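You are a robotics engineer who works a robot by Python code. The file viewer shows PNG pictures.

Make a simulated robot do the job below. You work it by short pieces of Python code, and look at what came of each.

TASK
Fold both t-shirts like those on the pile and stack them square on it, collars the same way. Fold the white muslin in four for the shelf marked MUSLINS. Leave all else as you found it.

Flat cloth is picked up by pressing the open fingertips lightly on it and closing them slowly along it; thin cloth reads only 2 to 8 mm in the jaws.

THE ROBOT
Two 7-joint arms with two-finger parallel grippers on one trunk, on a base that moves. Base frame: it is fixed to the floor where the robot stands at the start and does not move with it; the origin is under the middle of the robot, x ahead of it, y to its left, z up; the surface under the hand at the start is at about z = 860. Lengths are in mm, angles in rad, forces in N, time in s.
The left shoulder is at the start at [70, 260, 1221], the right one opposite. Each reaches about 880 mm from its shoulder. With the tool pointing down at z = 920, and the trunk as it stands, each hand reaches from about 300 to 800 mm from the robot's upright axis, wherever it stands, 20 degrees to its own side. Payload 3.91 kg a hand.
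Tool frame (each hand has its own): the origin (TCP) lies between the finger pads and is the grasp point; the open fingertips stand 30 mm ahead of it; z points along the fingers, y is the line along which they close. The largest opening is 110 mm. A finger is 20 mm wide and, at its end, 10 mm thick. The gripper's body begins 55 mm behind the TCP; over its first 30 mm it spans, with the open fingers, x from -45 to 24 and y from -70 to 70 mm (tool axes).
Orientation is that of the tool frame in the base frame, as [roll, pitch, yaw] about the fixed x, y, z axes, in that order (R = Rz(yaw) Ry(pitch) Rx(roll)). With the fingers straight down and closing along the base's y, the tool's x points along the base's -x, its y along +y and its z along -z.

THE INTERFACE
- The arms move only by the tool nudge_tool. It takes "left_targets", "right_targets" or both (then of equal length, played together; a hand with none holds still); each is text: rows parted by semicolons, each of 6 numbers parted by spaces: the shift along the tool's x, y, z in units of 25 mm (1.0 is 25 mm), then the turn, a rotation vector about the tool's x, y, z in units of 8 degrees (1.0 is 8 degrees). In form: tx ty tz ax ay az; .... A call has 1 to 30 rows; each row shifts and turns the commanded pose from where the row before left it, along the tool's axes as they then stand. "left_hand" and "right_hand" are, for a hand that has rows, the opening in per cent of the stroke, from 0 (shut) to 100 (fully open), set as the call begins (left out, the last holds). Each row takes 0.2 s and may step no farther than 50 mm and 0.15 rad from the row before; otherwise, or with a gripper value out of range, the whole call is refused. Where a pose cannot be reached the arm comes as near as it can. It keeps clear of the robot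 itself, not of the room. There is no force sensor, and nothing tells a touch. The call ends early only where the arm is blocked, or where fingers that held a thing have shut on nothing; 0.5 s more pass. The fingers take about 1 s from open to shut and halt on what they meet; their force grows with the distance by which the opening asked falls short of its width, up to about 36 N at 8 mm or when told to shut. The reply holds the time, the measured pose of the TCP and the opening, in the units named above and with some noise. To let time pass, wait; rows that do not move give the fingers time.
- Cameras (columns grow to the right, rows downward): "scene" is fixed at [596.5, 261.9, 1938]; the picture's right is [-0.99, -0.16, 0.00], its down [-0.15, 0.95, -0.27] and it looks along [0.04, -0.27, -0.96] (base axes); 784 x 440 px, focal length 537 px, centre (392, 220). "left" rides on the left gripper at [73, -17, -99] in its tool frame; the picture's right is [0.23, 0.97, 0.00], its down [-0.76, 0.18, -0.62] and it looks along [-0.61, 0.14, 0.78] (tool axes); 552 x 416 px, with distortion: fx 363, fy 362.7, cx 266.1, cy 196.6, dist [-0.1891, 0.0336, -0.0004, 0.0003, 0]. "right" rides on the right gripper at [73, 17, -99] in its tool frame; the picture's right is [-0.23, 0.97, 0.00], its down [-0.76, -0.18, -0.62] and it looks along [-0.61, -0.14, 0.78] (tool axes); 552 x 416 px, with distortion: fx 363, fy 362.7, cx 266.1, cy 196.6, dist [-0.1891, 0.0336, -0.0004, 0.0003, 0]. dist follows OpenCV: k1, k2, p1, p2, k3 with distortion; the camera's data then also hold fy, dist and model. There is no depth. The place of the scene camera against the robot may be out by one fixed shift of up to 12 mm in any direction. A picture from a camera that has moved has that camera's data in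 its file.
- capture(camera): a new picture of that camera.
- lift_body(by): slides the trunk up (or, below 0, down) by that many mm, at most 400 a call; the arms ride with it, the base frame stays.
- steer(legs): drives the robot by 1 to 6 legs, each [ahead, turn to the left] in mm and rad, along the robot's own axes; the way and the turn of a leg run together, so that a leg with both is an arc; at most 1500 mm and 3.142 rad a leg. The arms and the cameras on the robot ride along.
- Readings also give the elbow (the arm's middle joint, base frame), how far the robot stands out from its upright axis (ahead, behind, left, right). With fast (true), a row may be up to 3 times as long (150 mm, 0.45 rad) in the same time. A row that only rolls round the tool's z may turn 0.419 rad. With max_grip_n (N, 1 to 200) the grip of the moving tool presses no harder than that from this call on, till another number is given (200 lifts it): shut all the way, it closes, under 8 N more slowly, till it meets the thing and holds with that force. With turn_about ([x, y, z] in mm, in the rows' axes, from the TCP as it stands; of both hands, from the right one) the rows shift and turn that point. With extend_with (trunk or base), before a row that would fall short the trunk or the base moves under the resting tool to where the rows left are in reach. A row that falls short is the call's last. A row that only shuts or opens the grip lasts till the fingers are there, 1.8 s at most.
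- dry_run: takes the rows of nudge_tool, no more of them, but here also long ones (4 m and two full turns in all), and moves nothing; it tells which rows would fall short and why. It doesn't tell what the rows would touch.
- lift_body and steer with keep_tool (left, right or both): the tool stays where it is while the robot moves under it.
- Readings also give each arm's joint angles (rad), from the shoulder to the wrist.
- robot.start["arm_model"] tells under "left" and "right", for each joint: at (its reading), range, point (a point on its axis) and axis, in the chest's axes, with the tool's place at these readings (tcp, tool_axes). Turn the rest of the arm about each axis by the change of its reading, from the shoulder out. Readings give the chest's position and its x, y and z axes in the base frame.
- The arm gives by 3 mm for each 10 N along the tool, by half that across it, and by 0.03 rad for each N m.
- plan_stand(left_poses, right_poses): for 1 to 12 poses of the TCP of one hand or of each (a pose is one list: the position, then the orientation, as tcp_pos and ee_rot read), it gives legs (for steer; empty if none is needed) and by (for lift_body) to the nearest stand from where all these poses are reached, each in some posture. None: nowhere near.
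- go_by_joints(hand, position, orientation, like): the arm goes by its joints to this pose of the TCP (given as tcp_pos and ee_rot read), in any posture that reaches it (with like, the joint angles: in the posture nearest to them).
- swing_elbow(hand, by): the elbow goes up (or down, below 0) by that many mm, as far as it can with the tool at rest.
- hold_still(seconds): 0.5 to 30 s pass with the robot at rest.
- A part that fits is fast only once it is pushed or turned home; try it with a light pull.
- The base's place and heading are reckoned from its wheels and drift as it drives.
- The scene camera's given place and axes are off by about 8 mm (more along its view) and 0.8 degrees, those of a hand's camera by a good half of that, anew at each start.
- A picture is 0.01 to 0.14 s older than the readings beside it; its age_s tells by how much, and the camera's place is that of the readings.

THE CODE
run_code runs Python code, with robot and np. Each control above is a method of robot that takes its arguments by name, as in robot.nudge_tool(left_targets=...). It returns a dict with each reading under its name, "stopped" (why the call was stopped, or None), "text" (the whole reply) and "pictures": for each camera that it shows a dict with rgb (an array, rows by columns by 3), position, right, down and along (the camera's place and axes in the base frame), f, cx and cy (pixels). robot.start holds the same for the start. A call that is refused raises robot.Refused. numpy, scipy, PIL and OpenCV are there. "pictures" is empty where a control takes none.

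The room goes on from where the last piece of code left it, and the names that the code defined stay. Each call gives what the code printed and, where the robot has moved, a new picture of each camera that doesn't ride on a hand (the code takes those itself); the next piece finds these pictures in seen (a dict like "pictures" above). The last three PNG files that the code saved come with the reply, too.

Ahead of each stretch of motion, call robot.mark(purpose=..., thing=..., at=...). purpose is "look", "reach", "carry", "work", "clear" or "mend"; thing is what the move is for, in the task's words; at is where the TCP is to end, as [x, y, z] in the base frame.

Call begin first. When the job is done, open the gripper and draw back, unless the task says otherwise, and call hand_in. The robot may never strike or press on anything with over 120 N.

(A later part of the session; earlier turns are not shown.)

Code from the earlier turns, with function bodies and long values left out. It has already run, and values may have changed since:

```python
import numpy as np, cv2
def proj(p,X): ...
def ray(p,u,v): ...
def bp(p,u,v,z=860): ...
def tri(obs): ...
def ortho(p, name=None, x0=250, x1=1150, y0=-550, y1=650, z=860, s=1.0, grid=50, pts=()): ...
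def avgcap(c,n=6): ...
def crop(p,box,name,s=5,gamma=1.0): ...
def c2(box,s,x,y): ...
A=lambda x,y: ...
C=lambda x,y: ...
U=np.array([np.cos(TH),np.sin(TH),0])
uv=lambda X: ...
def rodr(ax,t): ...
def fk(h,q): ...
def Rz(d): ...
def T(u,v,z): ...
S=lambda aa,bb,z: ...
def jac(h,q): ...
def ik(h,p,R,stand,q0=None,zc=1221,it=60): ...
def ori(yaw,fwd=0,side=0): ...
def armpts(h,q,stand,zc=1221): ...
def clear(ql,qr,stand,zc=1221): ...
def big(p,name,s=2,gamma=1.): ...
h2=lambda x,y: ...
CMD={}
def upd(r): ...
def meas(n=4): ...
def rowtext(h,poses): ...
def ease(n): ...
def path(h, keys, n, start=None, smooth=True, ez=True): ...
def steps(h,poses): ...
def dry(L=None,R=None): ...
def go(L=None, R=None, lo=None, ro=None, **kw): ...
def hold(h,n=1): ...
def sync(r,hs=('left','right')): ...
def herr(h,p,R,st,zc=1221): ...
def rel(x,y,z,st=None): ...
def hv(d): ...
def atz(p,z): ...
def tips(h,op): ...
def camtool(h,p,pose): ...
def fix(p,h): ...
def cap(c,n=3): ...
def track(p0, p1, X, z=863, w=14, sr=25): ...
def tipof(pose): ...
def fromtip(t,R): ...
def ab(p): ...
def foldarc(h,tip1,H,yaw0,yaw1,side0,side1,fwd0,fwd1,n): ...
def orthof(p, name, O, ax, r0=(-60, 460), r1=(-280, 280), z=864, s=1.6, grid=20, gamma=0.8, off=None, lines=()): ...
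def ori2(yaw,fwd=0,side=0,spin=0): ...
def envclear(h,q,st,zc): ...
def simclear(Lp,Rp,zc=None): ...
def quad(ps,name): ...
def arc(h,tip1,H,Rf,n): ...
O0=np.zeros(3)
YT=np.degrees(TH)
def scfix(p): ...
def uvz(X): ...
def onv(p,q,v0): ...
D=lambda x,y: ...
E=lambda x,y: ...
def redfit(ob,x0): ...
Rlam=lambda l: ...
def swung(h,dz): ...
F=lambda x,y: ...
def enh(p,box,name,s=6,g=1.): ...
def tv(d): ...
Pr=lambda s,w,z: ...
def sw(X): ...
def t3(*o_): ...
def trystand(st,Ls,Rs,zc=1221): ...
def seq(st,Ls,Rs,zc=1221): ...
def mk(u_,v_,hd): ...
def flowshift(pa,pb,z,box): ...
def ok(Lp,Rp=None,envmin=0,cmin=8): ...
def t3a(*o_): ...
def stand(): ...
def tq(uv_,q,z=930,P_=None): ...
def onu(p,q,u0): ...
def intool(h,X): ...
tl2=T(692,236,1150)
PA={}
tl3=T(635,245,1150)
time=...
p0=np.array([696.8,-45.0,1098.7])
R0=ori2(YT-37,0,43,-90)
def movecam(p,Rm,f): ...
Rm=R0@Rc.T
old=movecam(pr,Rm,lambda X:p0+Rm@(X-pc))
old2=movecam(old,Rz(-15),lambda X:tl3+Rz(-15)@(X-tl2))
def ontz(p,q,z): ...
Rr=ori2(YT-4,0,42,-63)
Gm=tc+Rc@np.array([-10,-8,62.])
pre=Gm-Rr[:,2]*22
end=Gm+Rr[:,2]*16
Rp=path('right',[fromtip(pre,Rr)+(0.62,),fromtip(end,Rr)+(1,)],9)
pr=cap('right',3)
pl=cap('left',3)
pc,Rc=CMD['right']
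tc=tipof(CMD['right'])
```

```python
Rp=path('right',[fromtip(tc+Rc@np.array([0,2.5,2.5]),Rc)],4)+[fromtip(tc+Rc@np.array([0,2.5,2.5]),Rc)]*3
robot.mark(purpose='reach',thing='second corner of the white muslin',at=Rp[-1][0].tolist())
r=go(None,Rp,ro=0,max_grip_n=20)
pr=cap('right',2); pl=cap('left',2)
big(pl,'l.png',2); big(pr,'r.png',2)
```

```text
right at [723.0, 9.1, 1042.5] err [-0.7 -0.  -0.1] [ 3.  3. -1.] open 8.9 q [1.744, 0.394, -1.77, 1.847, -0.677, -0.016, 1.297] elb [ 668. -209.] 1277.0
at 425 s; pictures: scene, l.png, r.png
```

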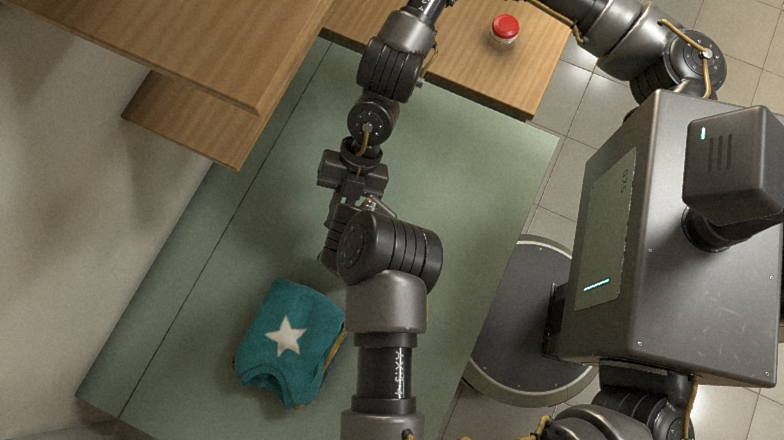

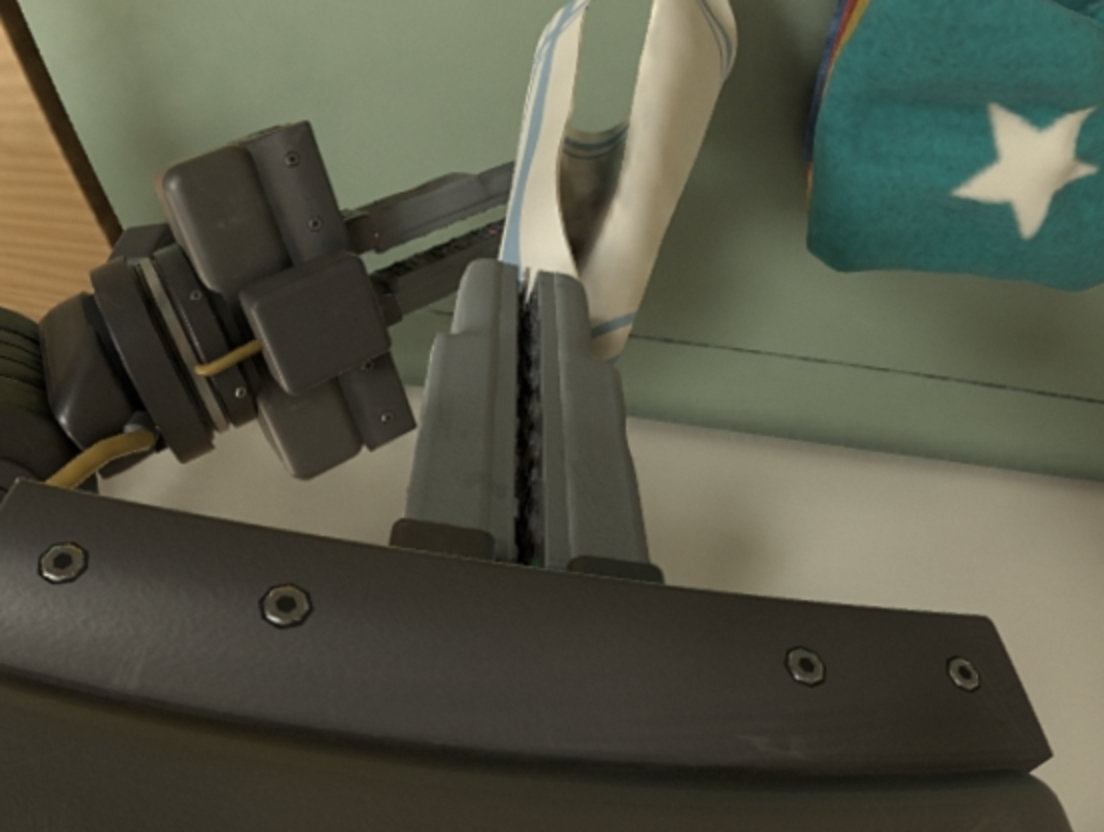

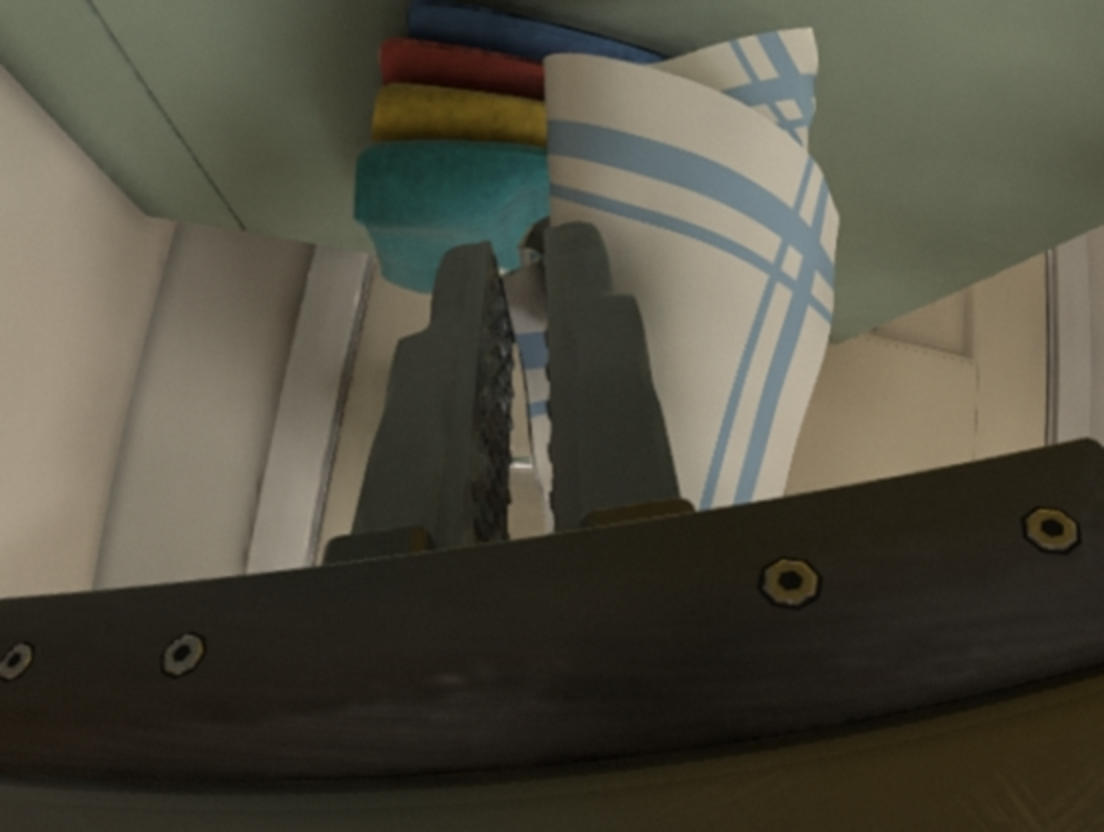

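```python
r=robot.capture(camera='right'); print({k:r[k] for k in r if 'opening' in k})
pr=cap('right',3)
crop(pr,(200,80,350,280),'r.png',5,0.6)
```

```text
{}
at 425 s; pictures: r.png
```

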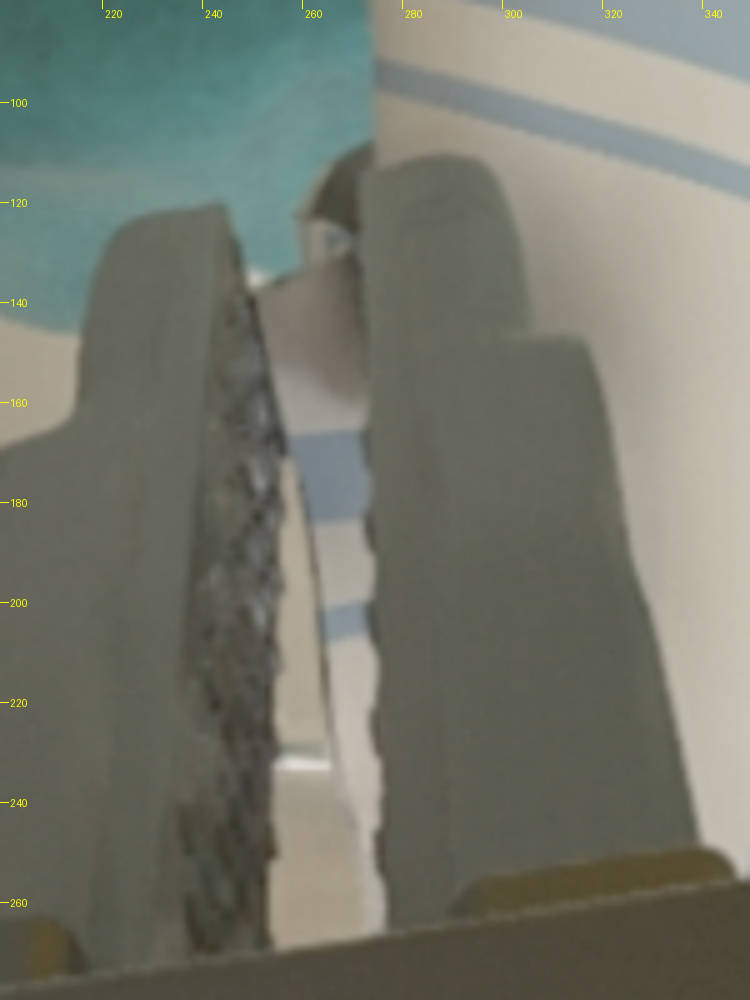

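```python
tl=tipof(CMD['left']); tr=tipof(CMD['right']); d0=tr-tl; print(uvz(d0),np.linalg.norm(d0))
tl1=T(655,235,1115); n=14
Rl1=ori2(YT,10,-10,100); Rr1=ori2(YT,5,22,-85)
Lp=path('left',[fromtip(tl1,Rl1)],n)
Rr_=[x[1] for x in path('right',[(CMD['right'][0],Rr1)],n)]
d1=T(8,-158,-22); Rp=[]
for s,l,R_ in zip(ease(n),Lp,Rr_):
    d=d0*(1-s)+d1*s; d=d/np.linalg.norm(d)*(np.linalg.norm(d0)*(1-s)+np.linalg.norm(d1)*s)
    Rp.append(fromtip(tipof(l)+d,R_))
if ok(Lp,Rp):
    robot.mark(purpose='work',thing='white muslin, spread it between the hands',at=Rp[-1][0].tolist())
    r=go(Lp,Rp)
    time.sleep(1.0)
    pl=cap('left',1); pr=cap('right',1); ps=cap('scene',1)
    big(pl,'l.png',2); big(pr,'r.png',2); crop(ps,(260,100,500,300),'s.png',4,.8)
```

```text
[  62.  -24. -130.] 145.64340528829587
clear 102 at 0 ikerr 0 0 env {'r_low': (72, 6), 'r_up': (62, 13)} qend [ 2.16  0.31 -1.81  1.86 -1.13  0.39  1.58] [ 2.08  0.54 -1.76  2.1  -1.05  0.24  1.78]
L steps [3.79 0.11]
R steps [18.4   0.04]
every row is in reach
left at [690.4, 59.2, 1143.9] err [ 0.1  0.2 -0.2] [ 6. -3.  3.] open 2.5 q [2.168, 0.302, -1.82, 1.855, -1.126, 0.389, 1.59] elb [471. 486.] 1422.0
right at [653.3, -112.0, 1121.2] err [-1.   0.   0.5] [-1. -2. -2.] open 8.8 q [2.08, 0.543, -1.752, 2.103, -1.054, 0.236, 1.782] elb [ 623. -272.] 1382.0
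at 430 s; pictures: scene, l.png, r.png, s.png
```

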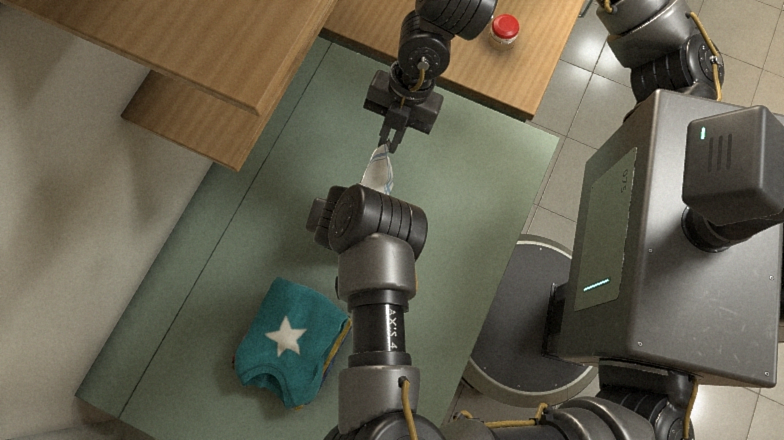

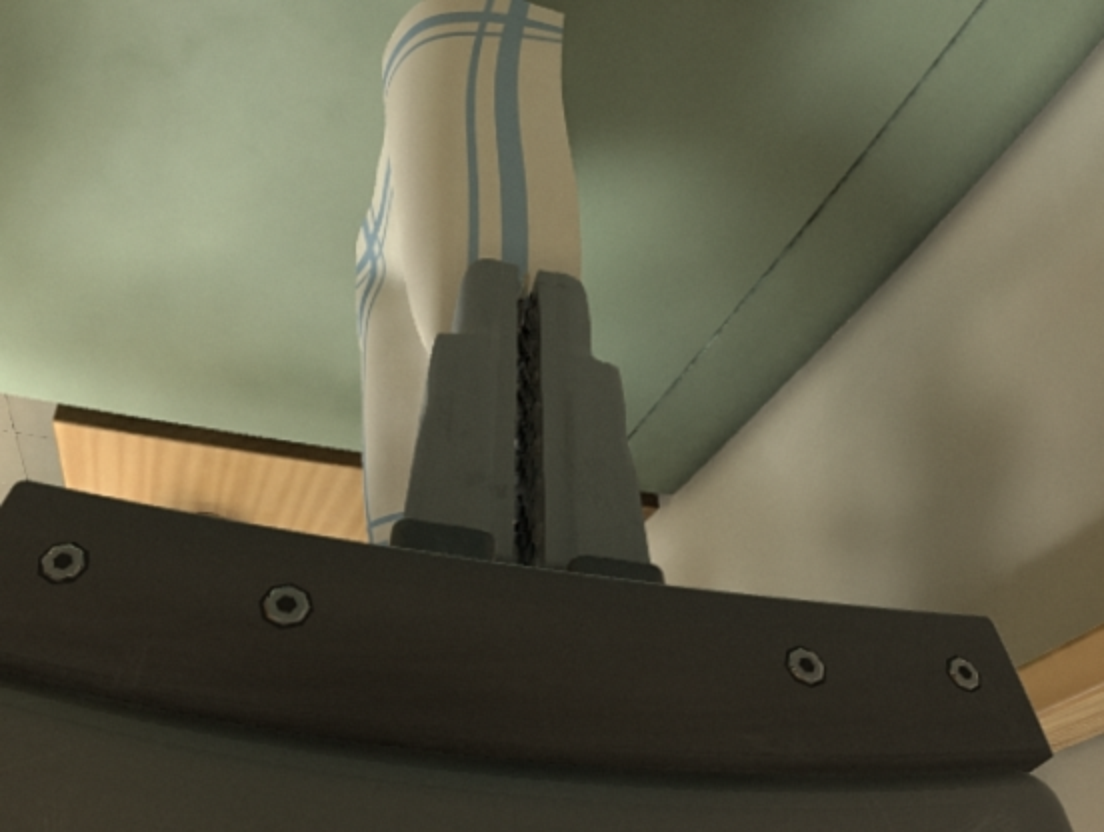

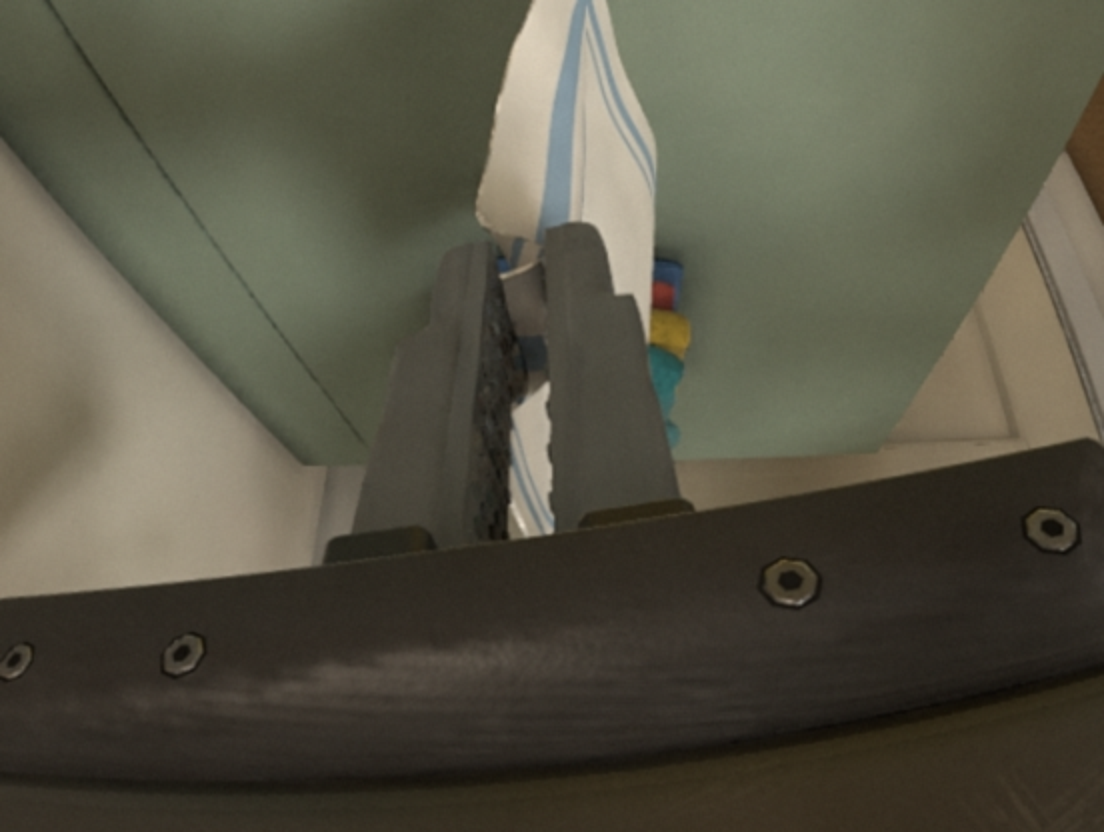

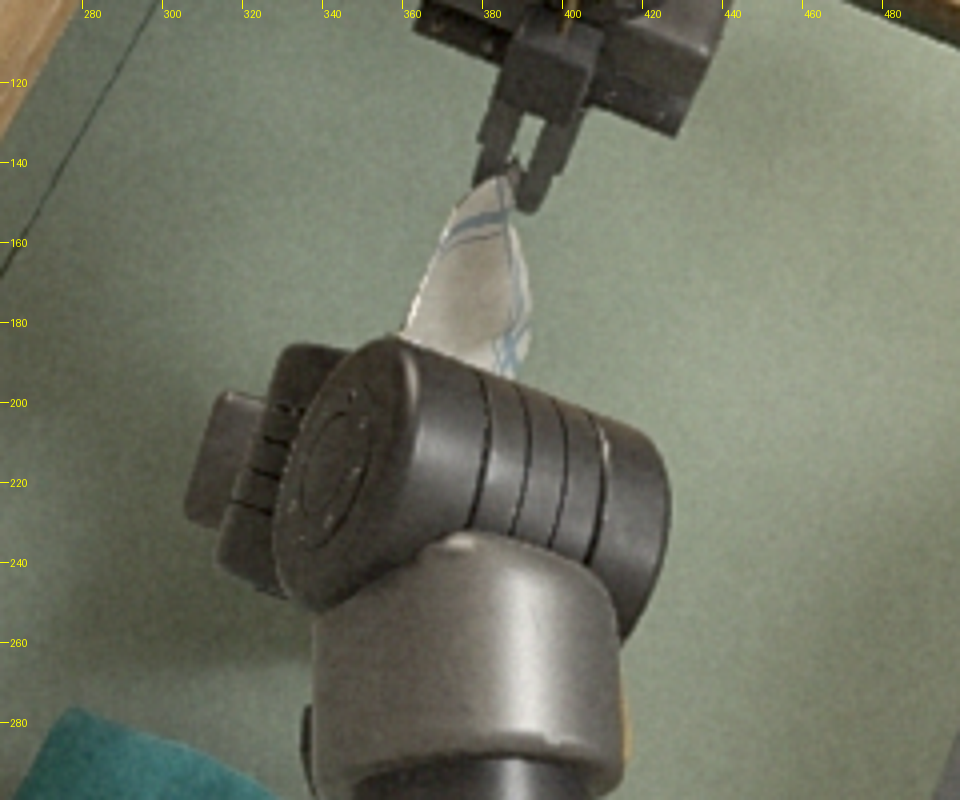

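```python
pl=cap('left',3); pr=cap('right',3); ps=cap('scene',4)
crop(pl,(160,0,320,290),'l.png',4,.7); crop(pr,(210,0,360,290),'r.png',4,.7); crop(ps,(340,120,420,210),'s.png',10,.8)
```

```text
at 430 s; pictures: l.png, r.png, s.png
```

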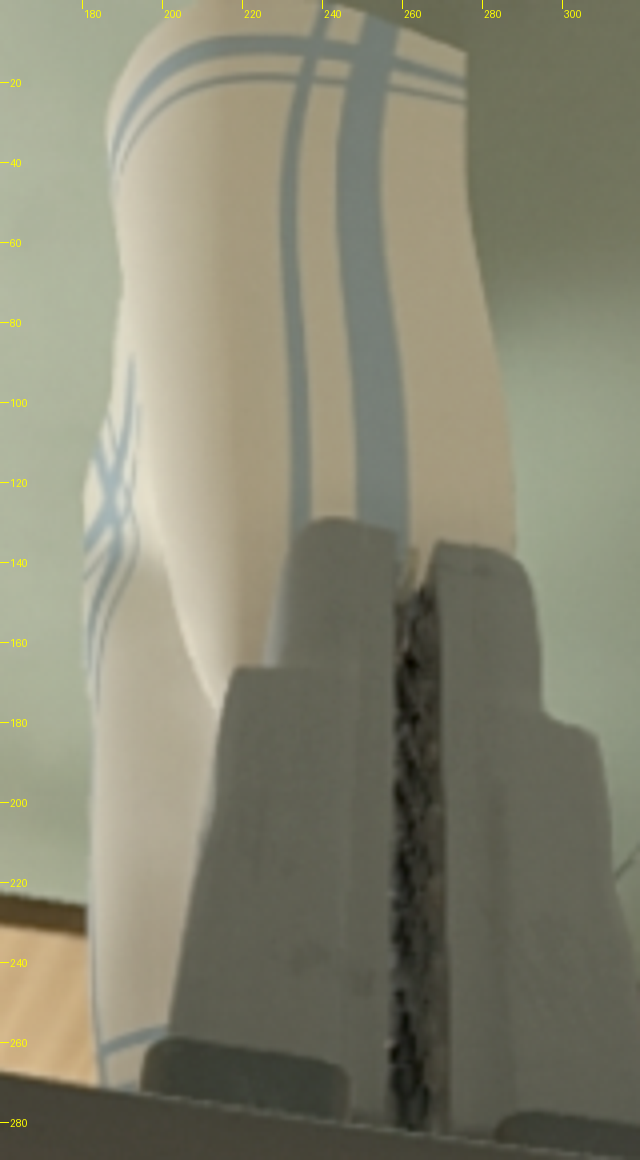

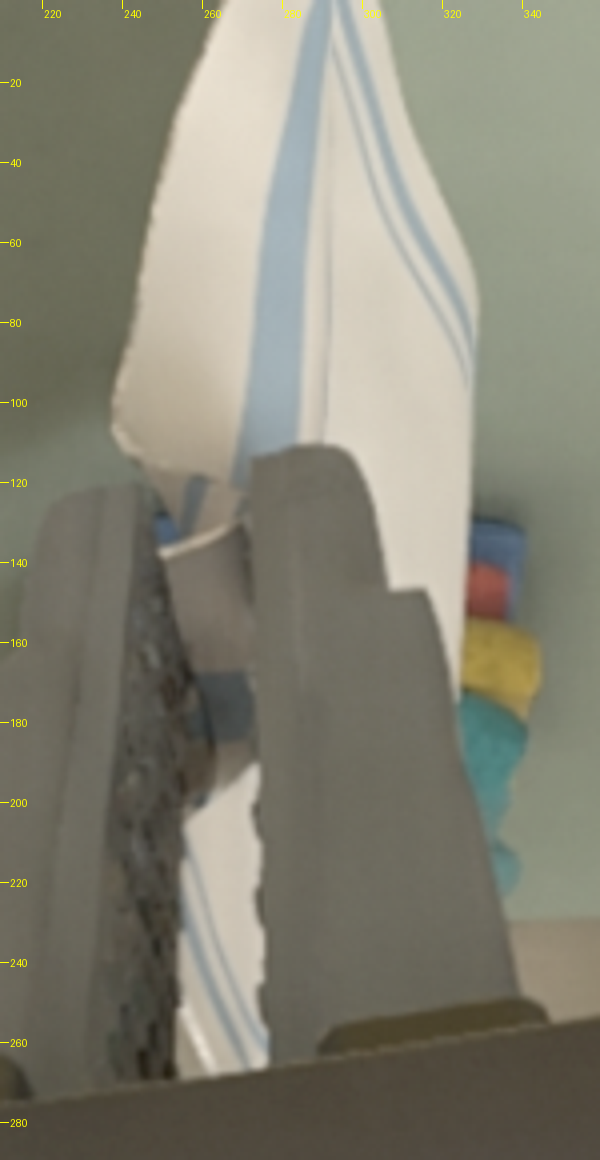

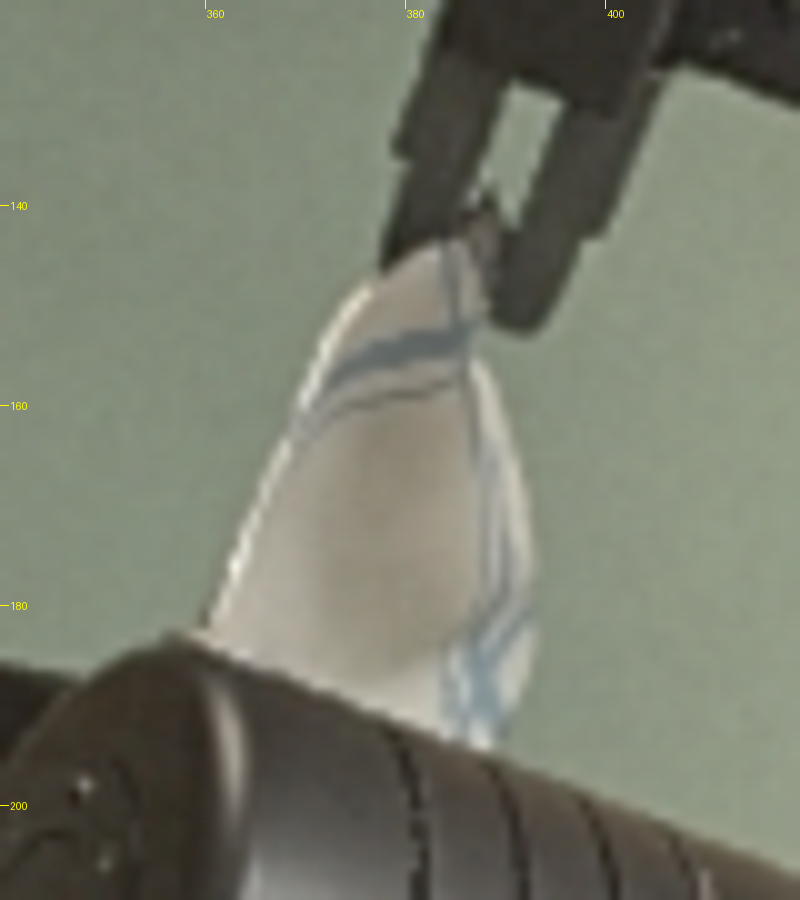

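```python
sc=scfix(ps)
print('C cross',t3((pl,187,123),(sc,387,188)), proj(pr,tri([(pl,187,123),(sc,387,188)])[0]))
for nm,q in [('A',(276,12)),('Across',(252,12)),('bend',(187,35)),('thin near B',(190,261))]:
    d=ray(pl,*q); print(nm,[(t,uvz(pl['position']+t*d).tolist(),proj(pr,pl['position']+t*d).round(0).tolist()) for t in (270,290,310,330)])
print(uvz(pl['position']),uvz(pr['position']),uvz(sc['position']))
print(uvz(tipof(CMD['left'])),uvz(tipof(CMD['right'])))
```

```text
C cross (array([649.,  95., 935.]), array([0.3, 0.3])) [295.43 -22.69]
A [(270, [675.0, 247.0, 979.0], [280.0, 155.0]), (290, [680.0, 241.0, 961.0], [275.0, 137.0]), (310, [685.0, 234.0, 943.0], [269.0, 118.0]), (330, [691.0, 228.0, 924.0], [264.0, 101.0])]
Across [(270, [660.0, 241.0, 978.0], [296.0, 149.0]), (290, [664.0, 234.0, 959.0], [291.0, 130.0]), (310, [668.0, 227.0, 941.0], [286.0, 111.0]), (330, [672.0, 220.0, 922.0], [281.0, 93.0])]
bend [(270, [622.0, 213.0, 984.0], [338.0, 134.0]), (290, [623.0, 204.0, 966.0], [335.0, 112.0]), (310, [624.0, 195.0, 948.0], [332.0, 90.0]), (330, [626.0, 186.0, 931.0], [330.0, 69.0])]
thin near B [(270, [657.0, 102.0, 1095.0], [283.0, 177.0]), (290, [661.0, 85.0, 1085.0], [271.0, 136.0]), (310, [665.0, 68.0, 1076.0], [257.0, 92.0]), (330, [668.0, 51.0, 1066.0], [242.0, 44.0])]
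[ 606.  333. 1225.] [ 643.  -36. 1182.] [ 496.  406. 1938.]
[ 655.  235. 1115.] [ 663.   77. 1093.]
at 430 s; pictures: none, as the robot has not moved
```

```python
keys=[(738,1052,18,.30),(705,995,18,.48),(640,928,18,.72),(552,890,20,1.)]
Lk=[fromtip(T(u,205,z+4),ori2(YT,f,-10,92))+(t,) for u,z,f,t in keys]
Rk=[fromtip(T(u,37,z),ori2(YT,f,14,-88))+(t,) for u,z,f,t in keys]
Lp=path('left',Lk,24); Rp=path('right',Rk,24)
print([round(np.linalg.norm(tipof(a)-tipof(b))) for a,b in zip(Lp,Rp)])
print(ok(Lp,Rp))
```

```text
[160, 161, 162, 164, 165, 166, 167, 168, 168, 168, 168, 168, 168, 168, 168, 168, 168, 168, 168, 168, 168, 168, 168, 168]
clear 118 at 23 ikerr 0 14 env {'r_low': (34, 6), 'r_up': (63, 0), 'l_low': (35, 6), 'l_up': (76, 4)} qend [ 1.79  0.13 -2.08  2.34 -1.01 -0.54  1.88] [ 2.02 -0.15 -2.55  2.49 -0.61 -0.77  2.37]
L steps [21.79  0.03]
R steps [22.5   0.04]
right hand would fall short: row 23, 24 (row 23: joint 3, 4 at its end (1 is at the shoulder); short by 9.0 mm and 0.0 rad; the last pose is in reach with the trunk moved by 50.0 mm; with extend_with the robot looks for a place from which the rows are in reach)
False
at 430 s; pictures: scene
```

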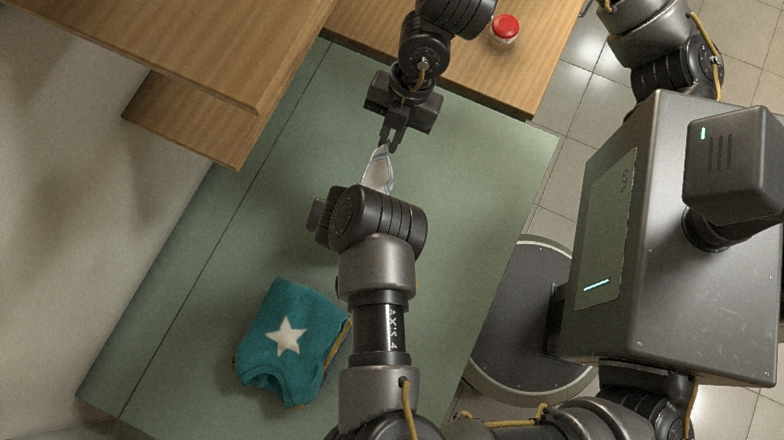

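```python
keys=[(738,1052,18,.30),(705,995,16,.48),(642,928,14,.72),(562,892,11,1.)]
Lk=[fromtip(T(u,220,z+4),ori2(YT,f,-8,92))+(t,) for u,z,f,t in keys]
Rk=[fromtip(T(u,52,z),ori2(YT,f,10,-88))+(t,) for u,z,f,t in keys]
Lp=path('left',Lk,24); Rp=path('right',Rk,24)
if ok(Lp,Rp,envmin=20):
    robot.mark(purpose='work',thing='white muslin, lay it out flat on the table',at=Rp[-1][0].tolist())
    r=go(Lp,Rp)
    time.sleep(.5)
    pl=cap('left',2); pr=cap('right',2); ps=cap('scene',3)
    big(pl,'l.png',2); big(pr,'r.png',2); orthof(ps,'s.png',O0,U,r0=(480,860),r1=(-100,360),z=863,s=2.2)
```

```text
clear 114 at 8 ikerr 0 0 env {'r_low': (34, 6), 'r_up': (55, 7), 'l_low': (35, 6), 'l_up': (76, 4)} qend [ 1.8   0.21 -2.04  2.22 -0.99 -0.27  1.73] [ 1.77  0.2  -2.03  2.42 -1.15 -0.43  2.3 ]
L steps [21.49  0.04]
R steps [22.21  0.05]
every row is in reach
left at [596.6, 68.7, 924.6] err [ 0.7  0.3 -0.6] [ 6. -1.  4.] open 2.5 q [1.81, 0.201, -2.046, 2.217, -0.988, -0.267, 1.744] elb [536. 464.] 1295.0
right at [547.9, -103.4, 920.7] err [-0.9 -0.8 -0.3] [ 2. -0.  3.] open 8.8 q [1.763, 0.201, -2.019, 2.423, -1.166, -0.433, 2.304] elb [ 669. -138.] 1278.0
at 436 s; pictures: scene, l.png, r.png, s.png
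```

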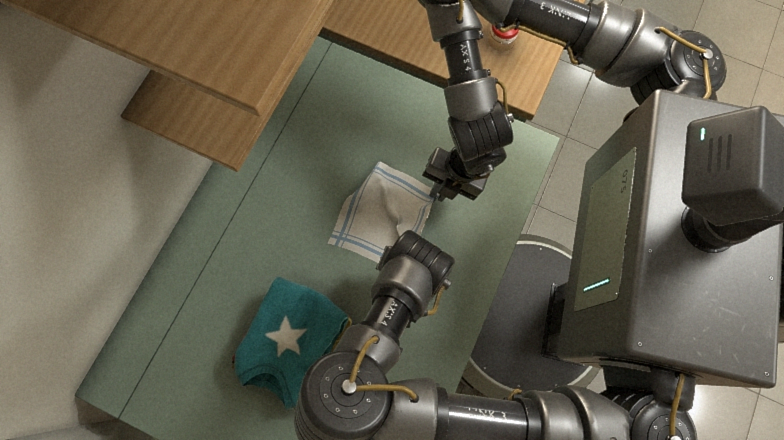

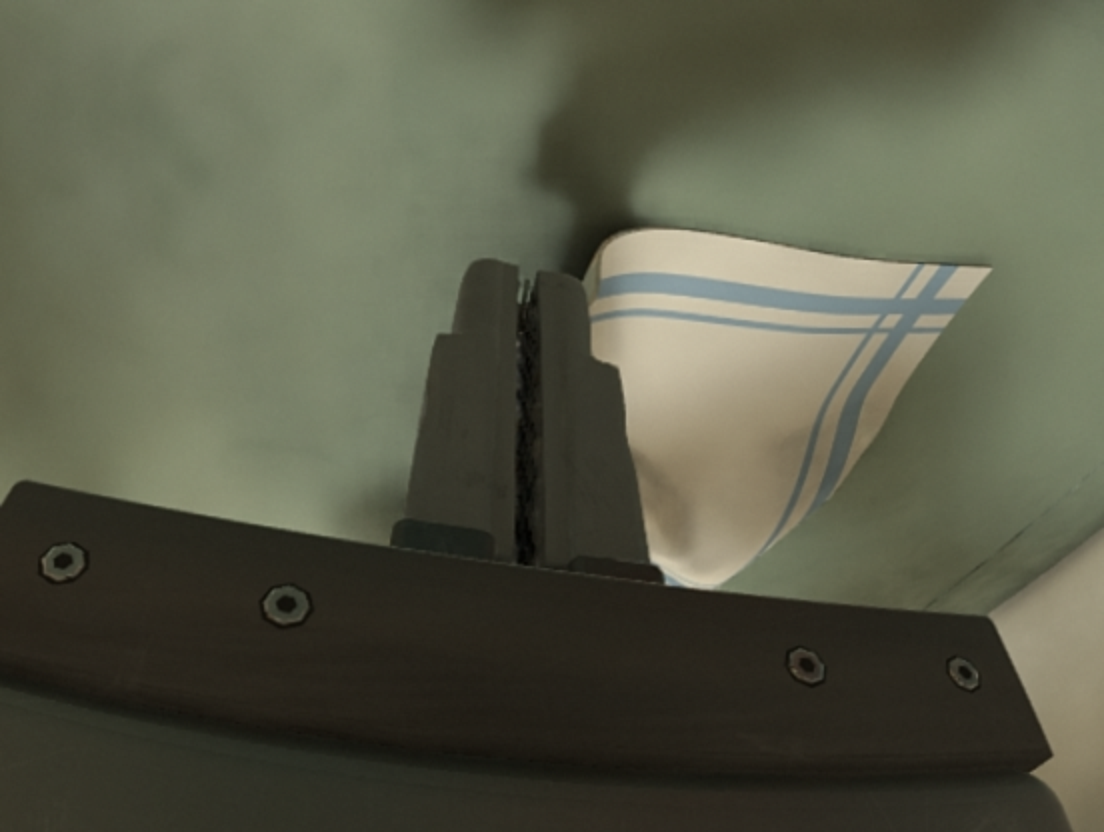

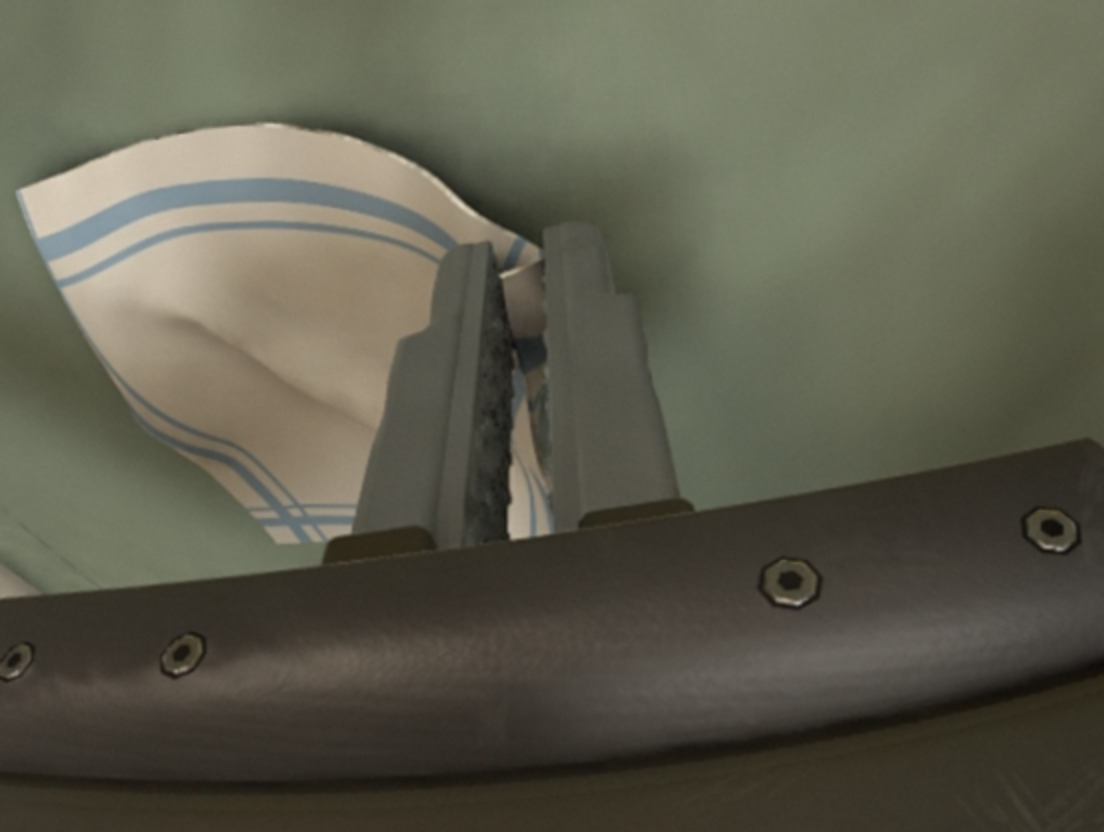

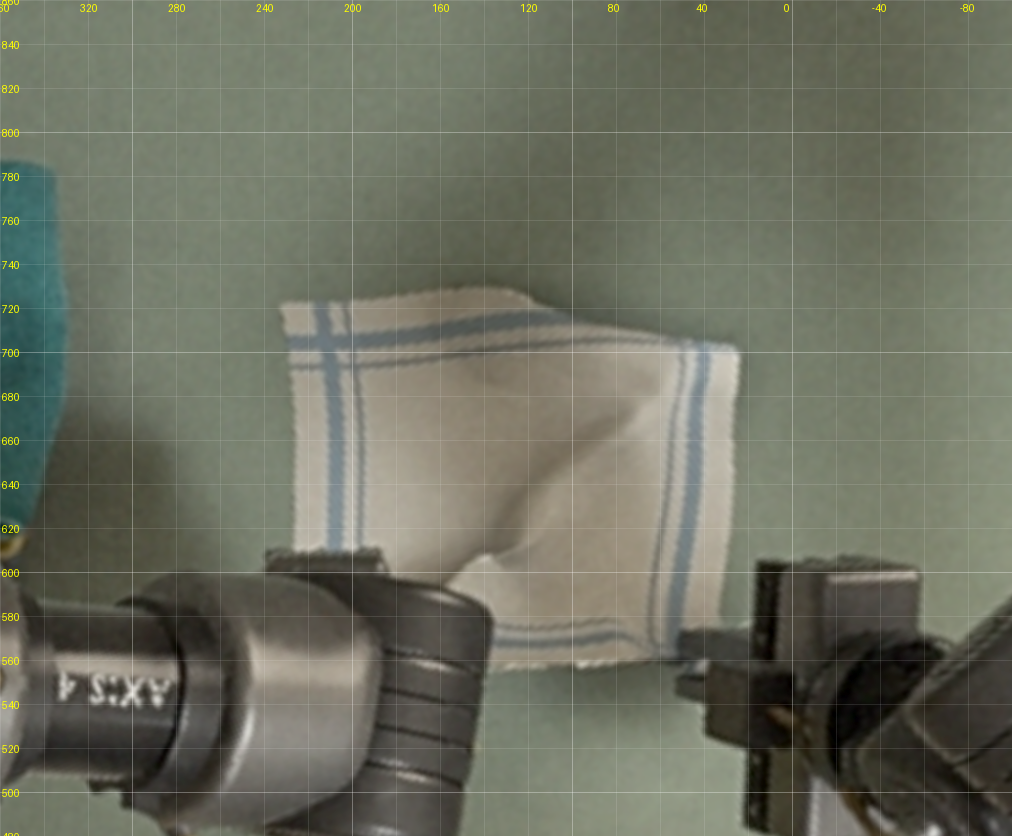

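```python
sc=scfix(ps)
def sp(u,v,z=863): return (sc,)+tuple(proj(sc,T(u,v,z)))
print('fold corner',t3((pr,9,95),sp(703,25)))
print('thick at fold',t3((pr,22,124),sp(704,42)))
print('A',t3((pl,496,133),sp(723,233)),t3((pr,138,272),sp(723,233)),t3((pl,496,133),(pr,138,272)))
print('Across',t3((pl,457,153),sp(705,212)))
crop(pr,(0,40,300,290),'r.png',4,.7); crop(pl,(280,90,520,300),'l.png',4,.7)
orthof(ps,'s.png',O0,U,r0=(530,760),r1=(0,260),z=863,s=4,grid=20)
```

```text
fold corner (array([702.,  27., 870.]), array([0.8, 0.8]))
thick at fold (array([703.,  44., 873.]), array([1.2, 1.2]))
A (array([723., 233., 863.]), array([0.4, 0.4])) (array([725., 232., 862.]), array([1.6, 1.6])) (array([727., 232., 861.]), array([0.7, 0.7]))
Across (array([705., 212., 861.]), array([0.1, 0.1]))
at 436 s; pictures: r.png, l.png, s.png
```

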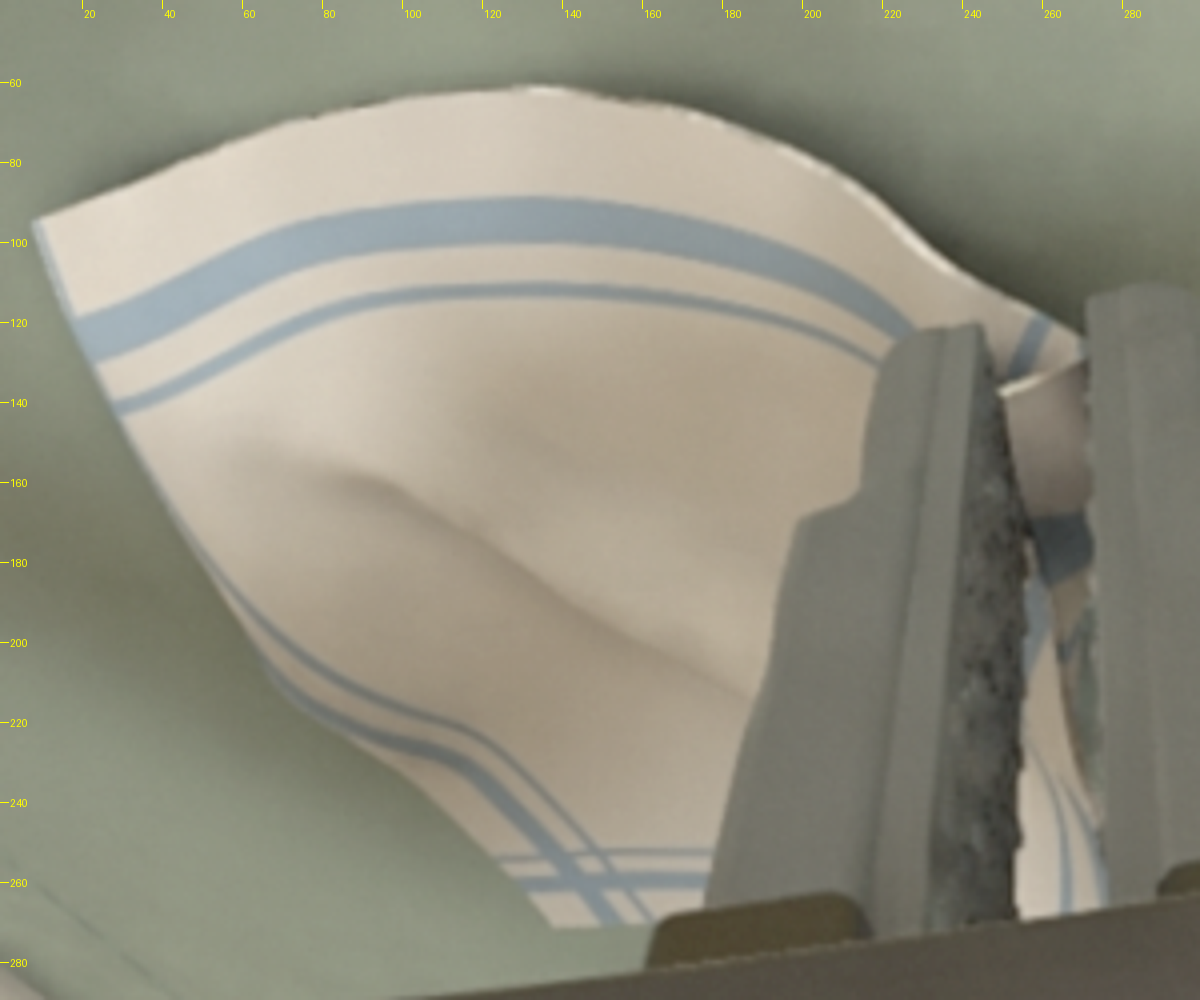

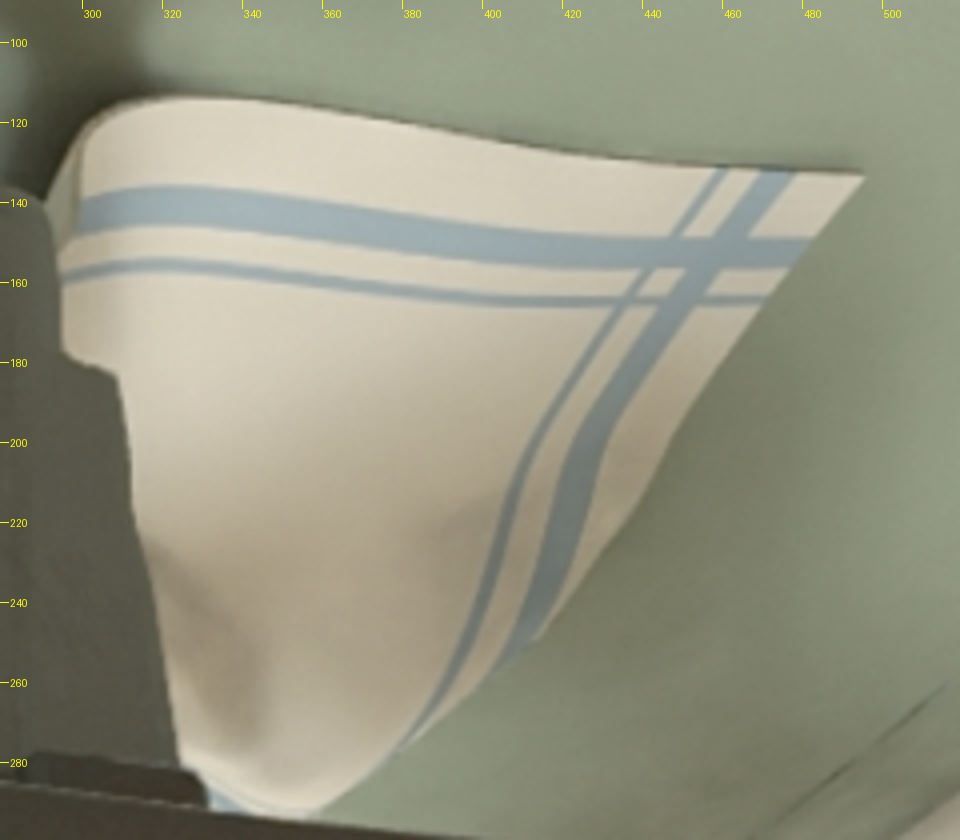

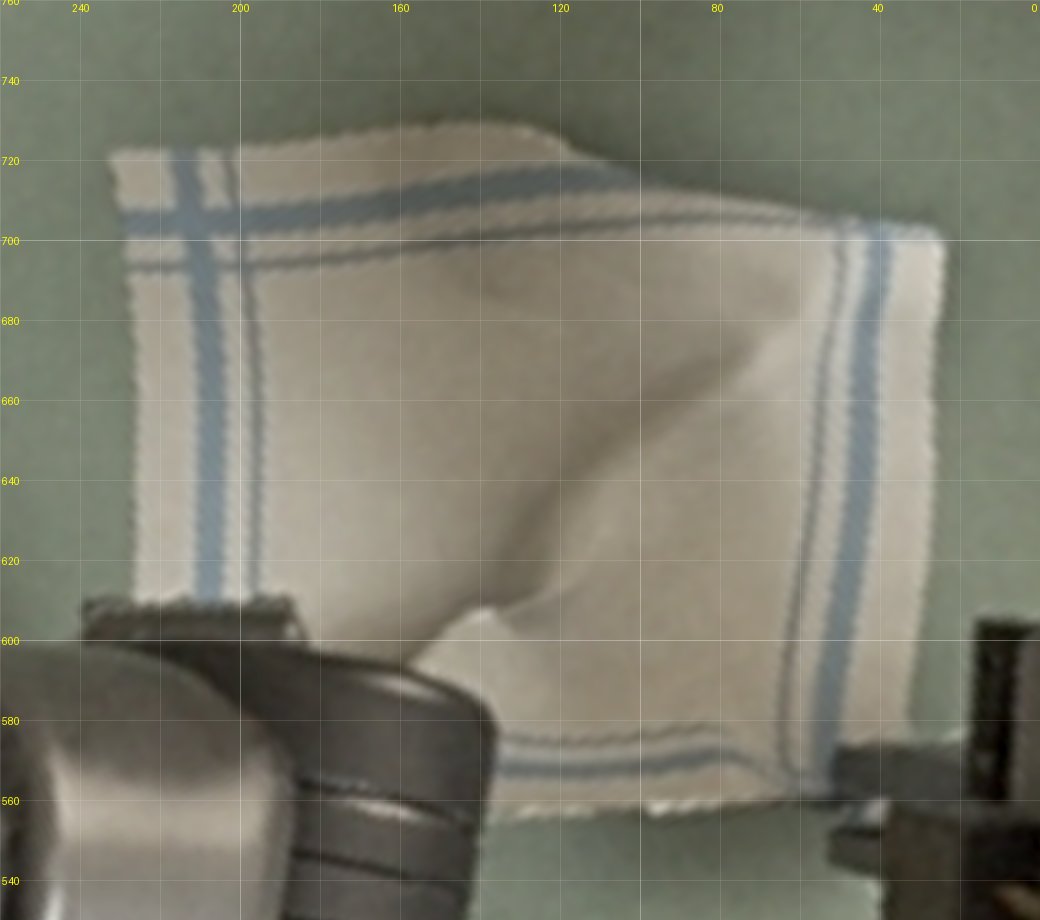

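```python
Lk=[fromtip(T(u,v,z),ori2(YT,f,-8,92))+(t,) for u,v,z,f,t in [(598,216,926,6,.27),(648,210,926,-4,.55),(688,207,897,-10,.82),(699,206,876,-10,1.)]]
Rk=[fromtip(T(u,v,z),ori2(YT,f,10,-88))+(t,) for u,v,z,f,t in [(600,44,936,6,.27),(656,36,936,-4,.55),(702,32,902,-10,.82),(716,31,878,-10,1.)]]
Lp=path('left',Lk,17); Rp=path('right',Rk,17)
print([round(np.linalg.norm(tipof(a)-tipof(b))) for a,b in zip(Lp,Rp)])
if ok(Lp,Rp,envmin=12):
    robot.mark(purpose='work',thing='white muslin, first fold',at=Rp[-1][0].tolist())
    r=go(Lp,Rp)
    time.sleep(.3)
    pl=cap('left',2); pr=cap('right',2); ps=cap('scene',3)
    big(pl,'l.png',2); big(pr,'r.png',2); orthof(ps,'s.png',O0,U,r0=(530,800),r1=(-40,300),z=863,s=3)
```

```text
[169, 169, 170, 171, 172, 173, 173, 174, 174, 175, 175, 175, 176, 176, 176, 176, 176]
clear 115 at 0 ikerr 0 0 env {'r_low': (25, 16), 'l_low': (57, 16)} qend [ 1.73 -0.04 -2.16  1.23 -1.    0.56  1.17] [ 1.71  0.42 -2.03  1.62 -1.01  0.3   1.42]
L steps [15.65  0.05]
R steps [17.61  0.05]
every row is in reach
left at [735.5, 16.3, 904.8] err [ 0.8  0.7 -0.5] [ 3. -5.  2.] open 2.5 q [1.724, -0.038, -2.152, 1.23, -1.004, 0.545, 1.171] elb [561. 378.] 1262.0
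right at [701.6, -167.4, 906.5] err [-0.5 -0.8 -0.6] [2. 1. 2.] open 8.9 q [1.714, 0.421, -2.04, 1.627, -1.002, 0.305, 1.419] elb [ 669. -221.] 1257.0
at 439 s; pictures: scene, l.png, r.png, s.png
```

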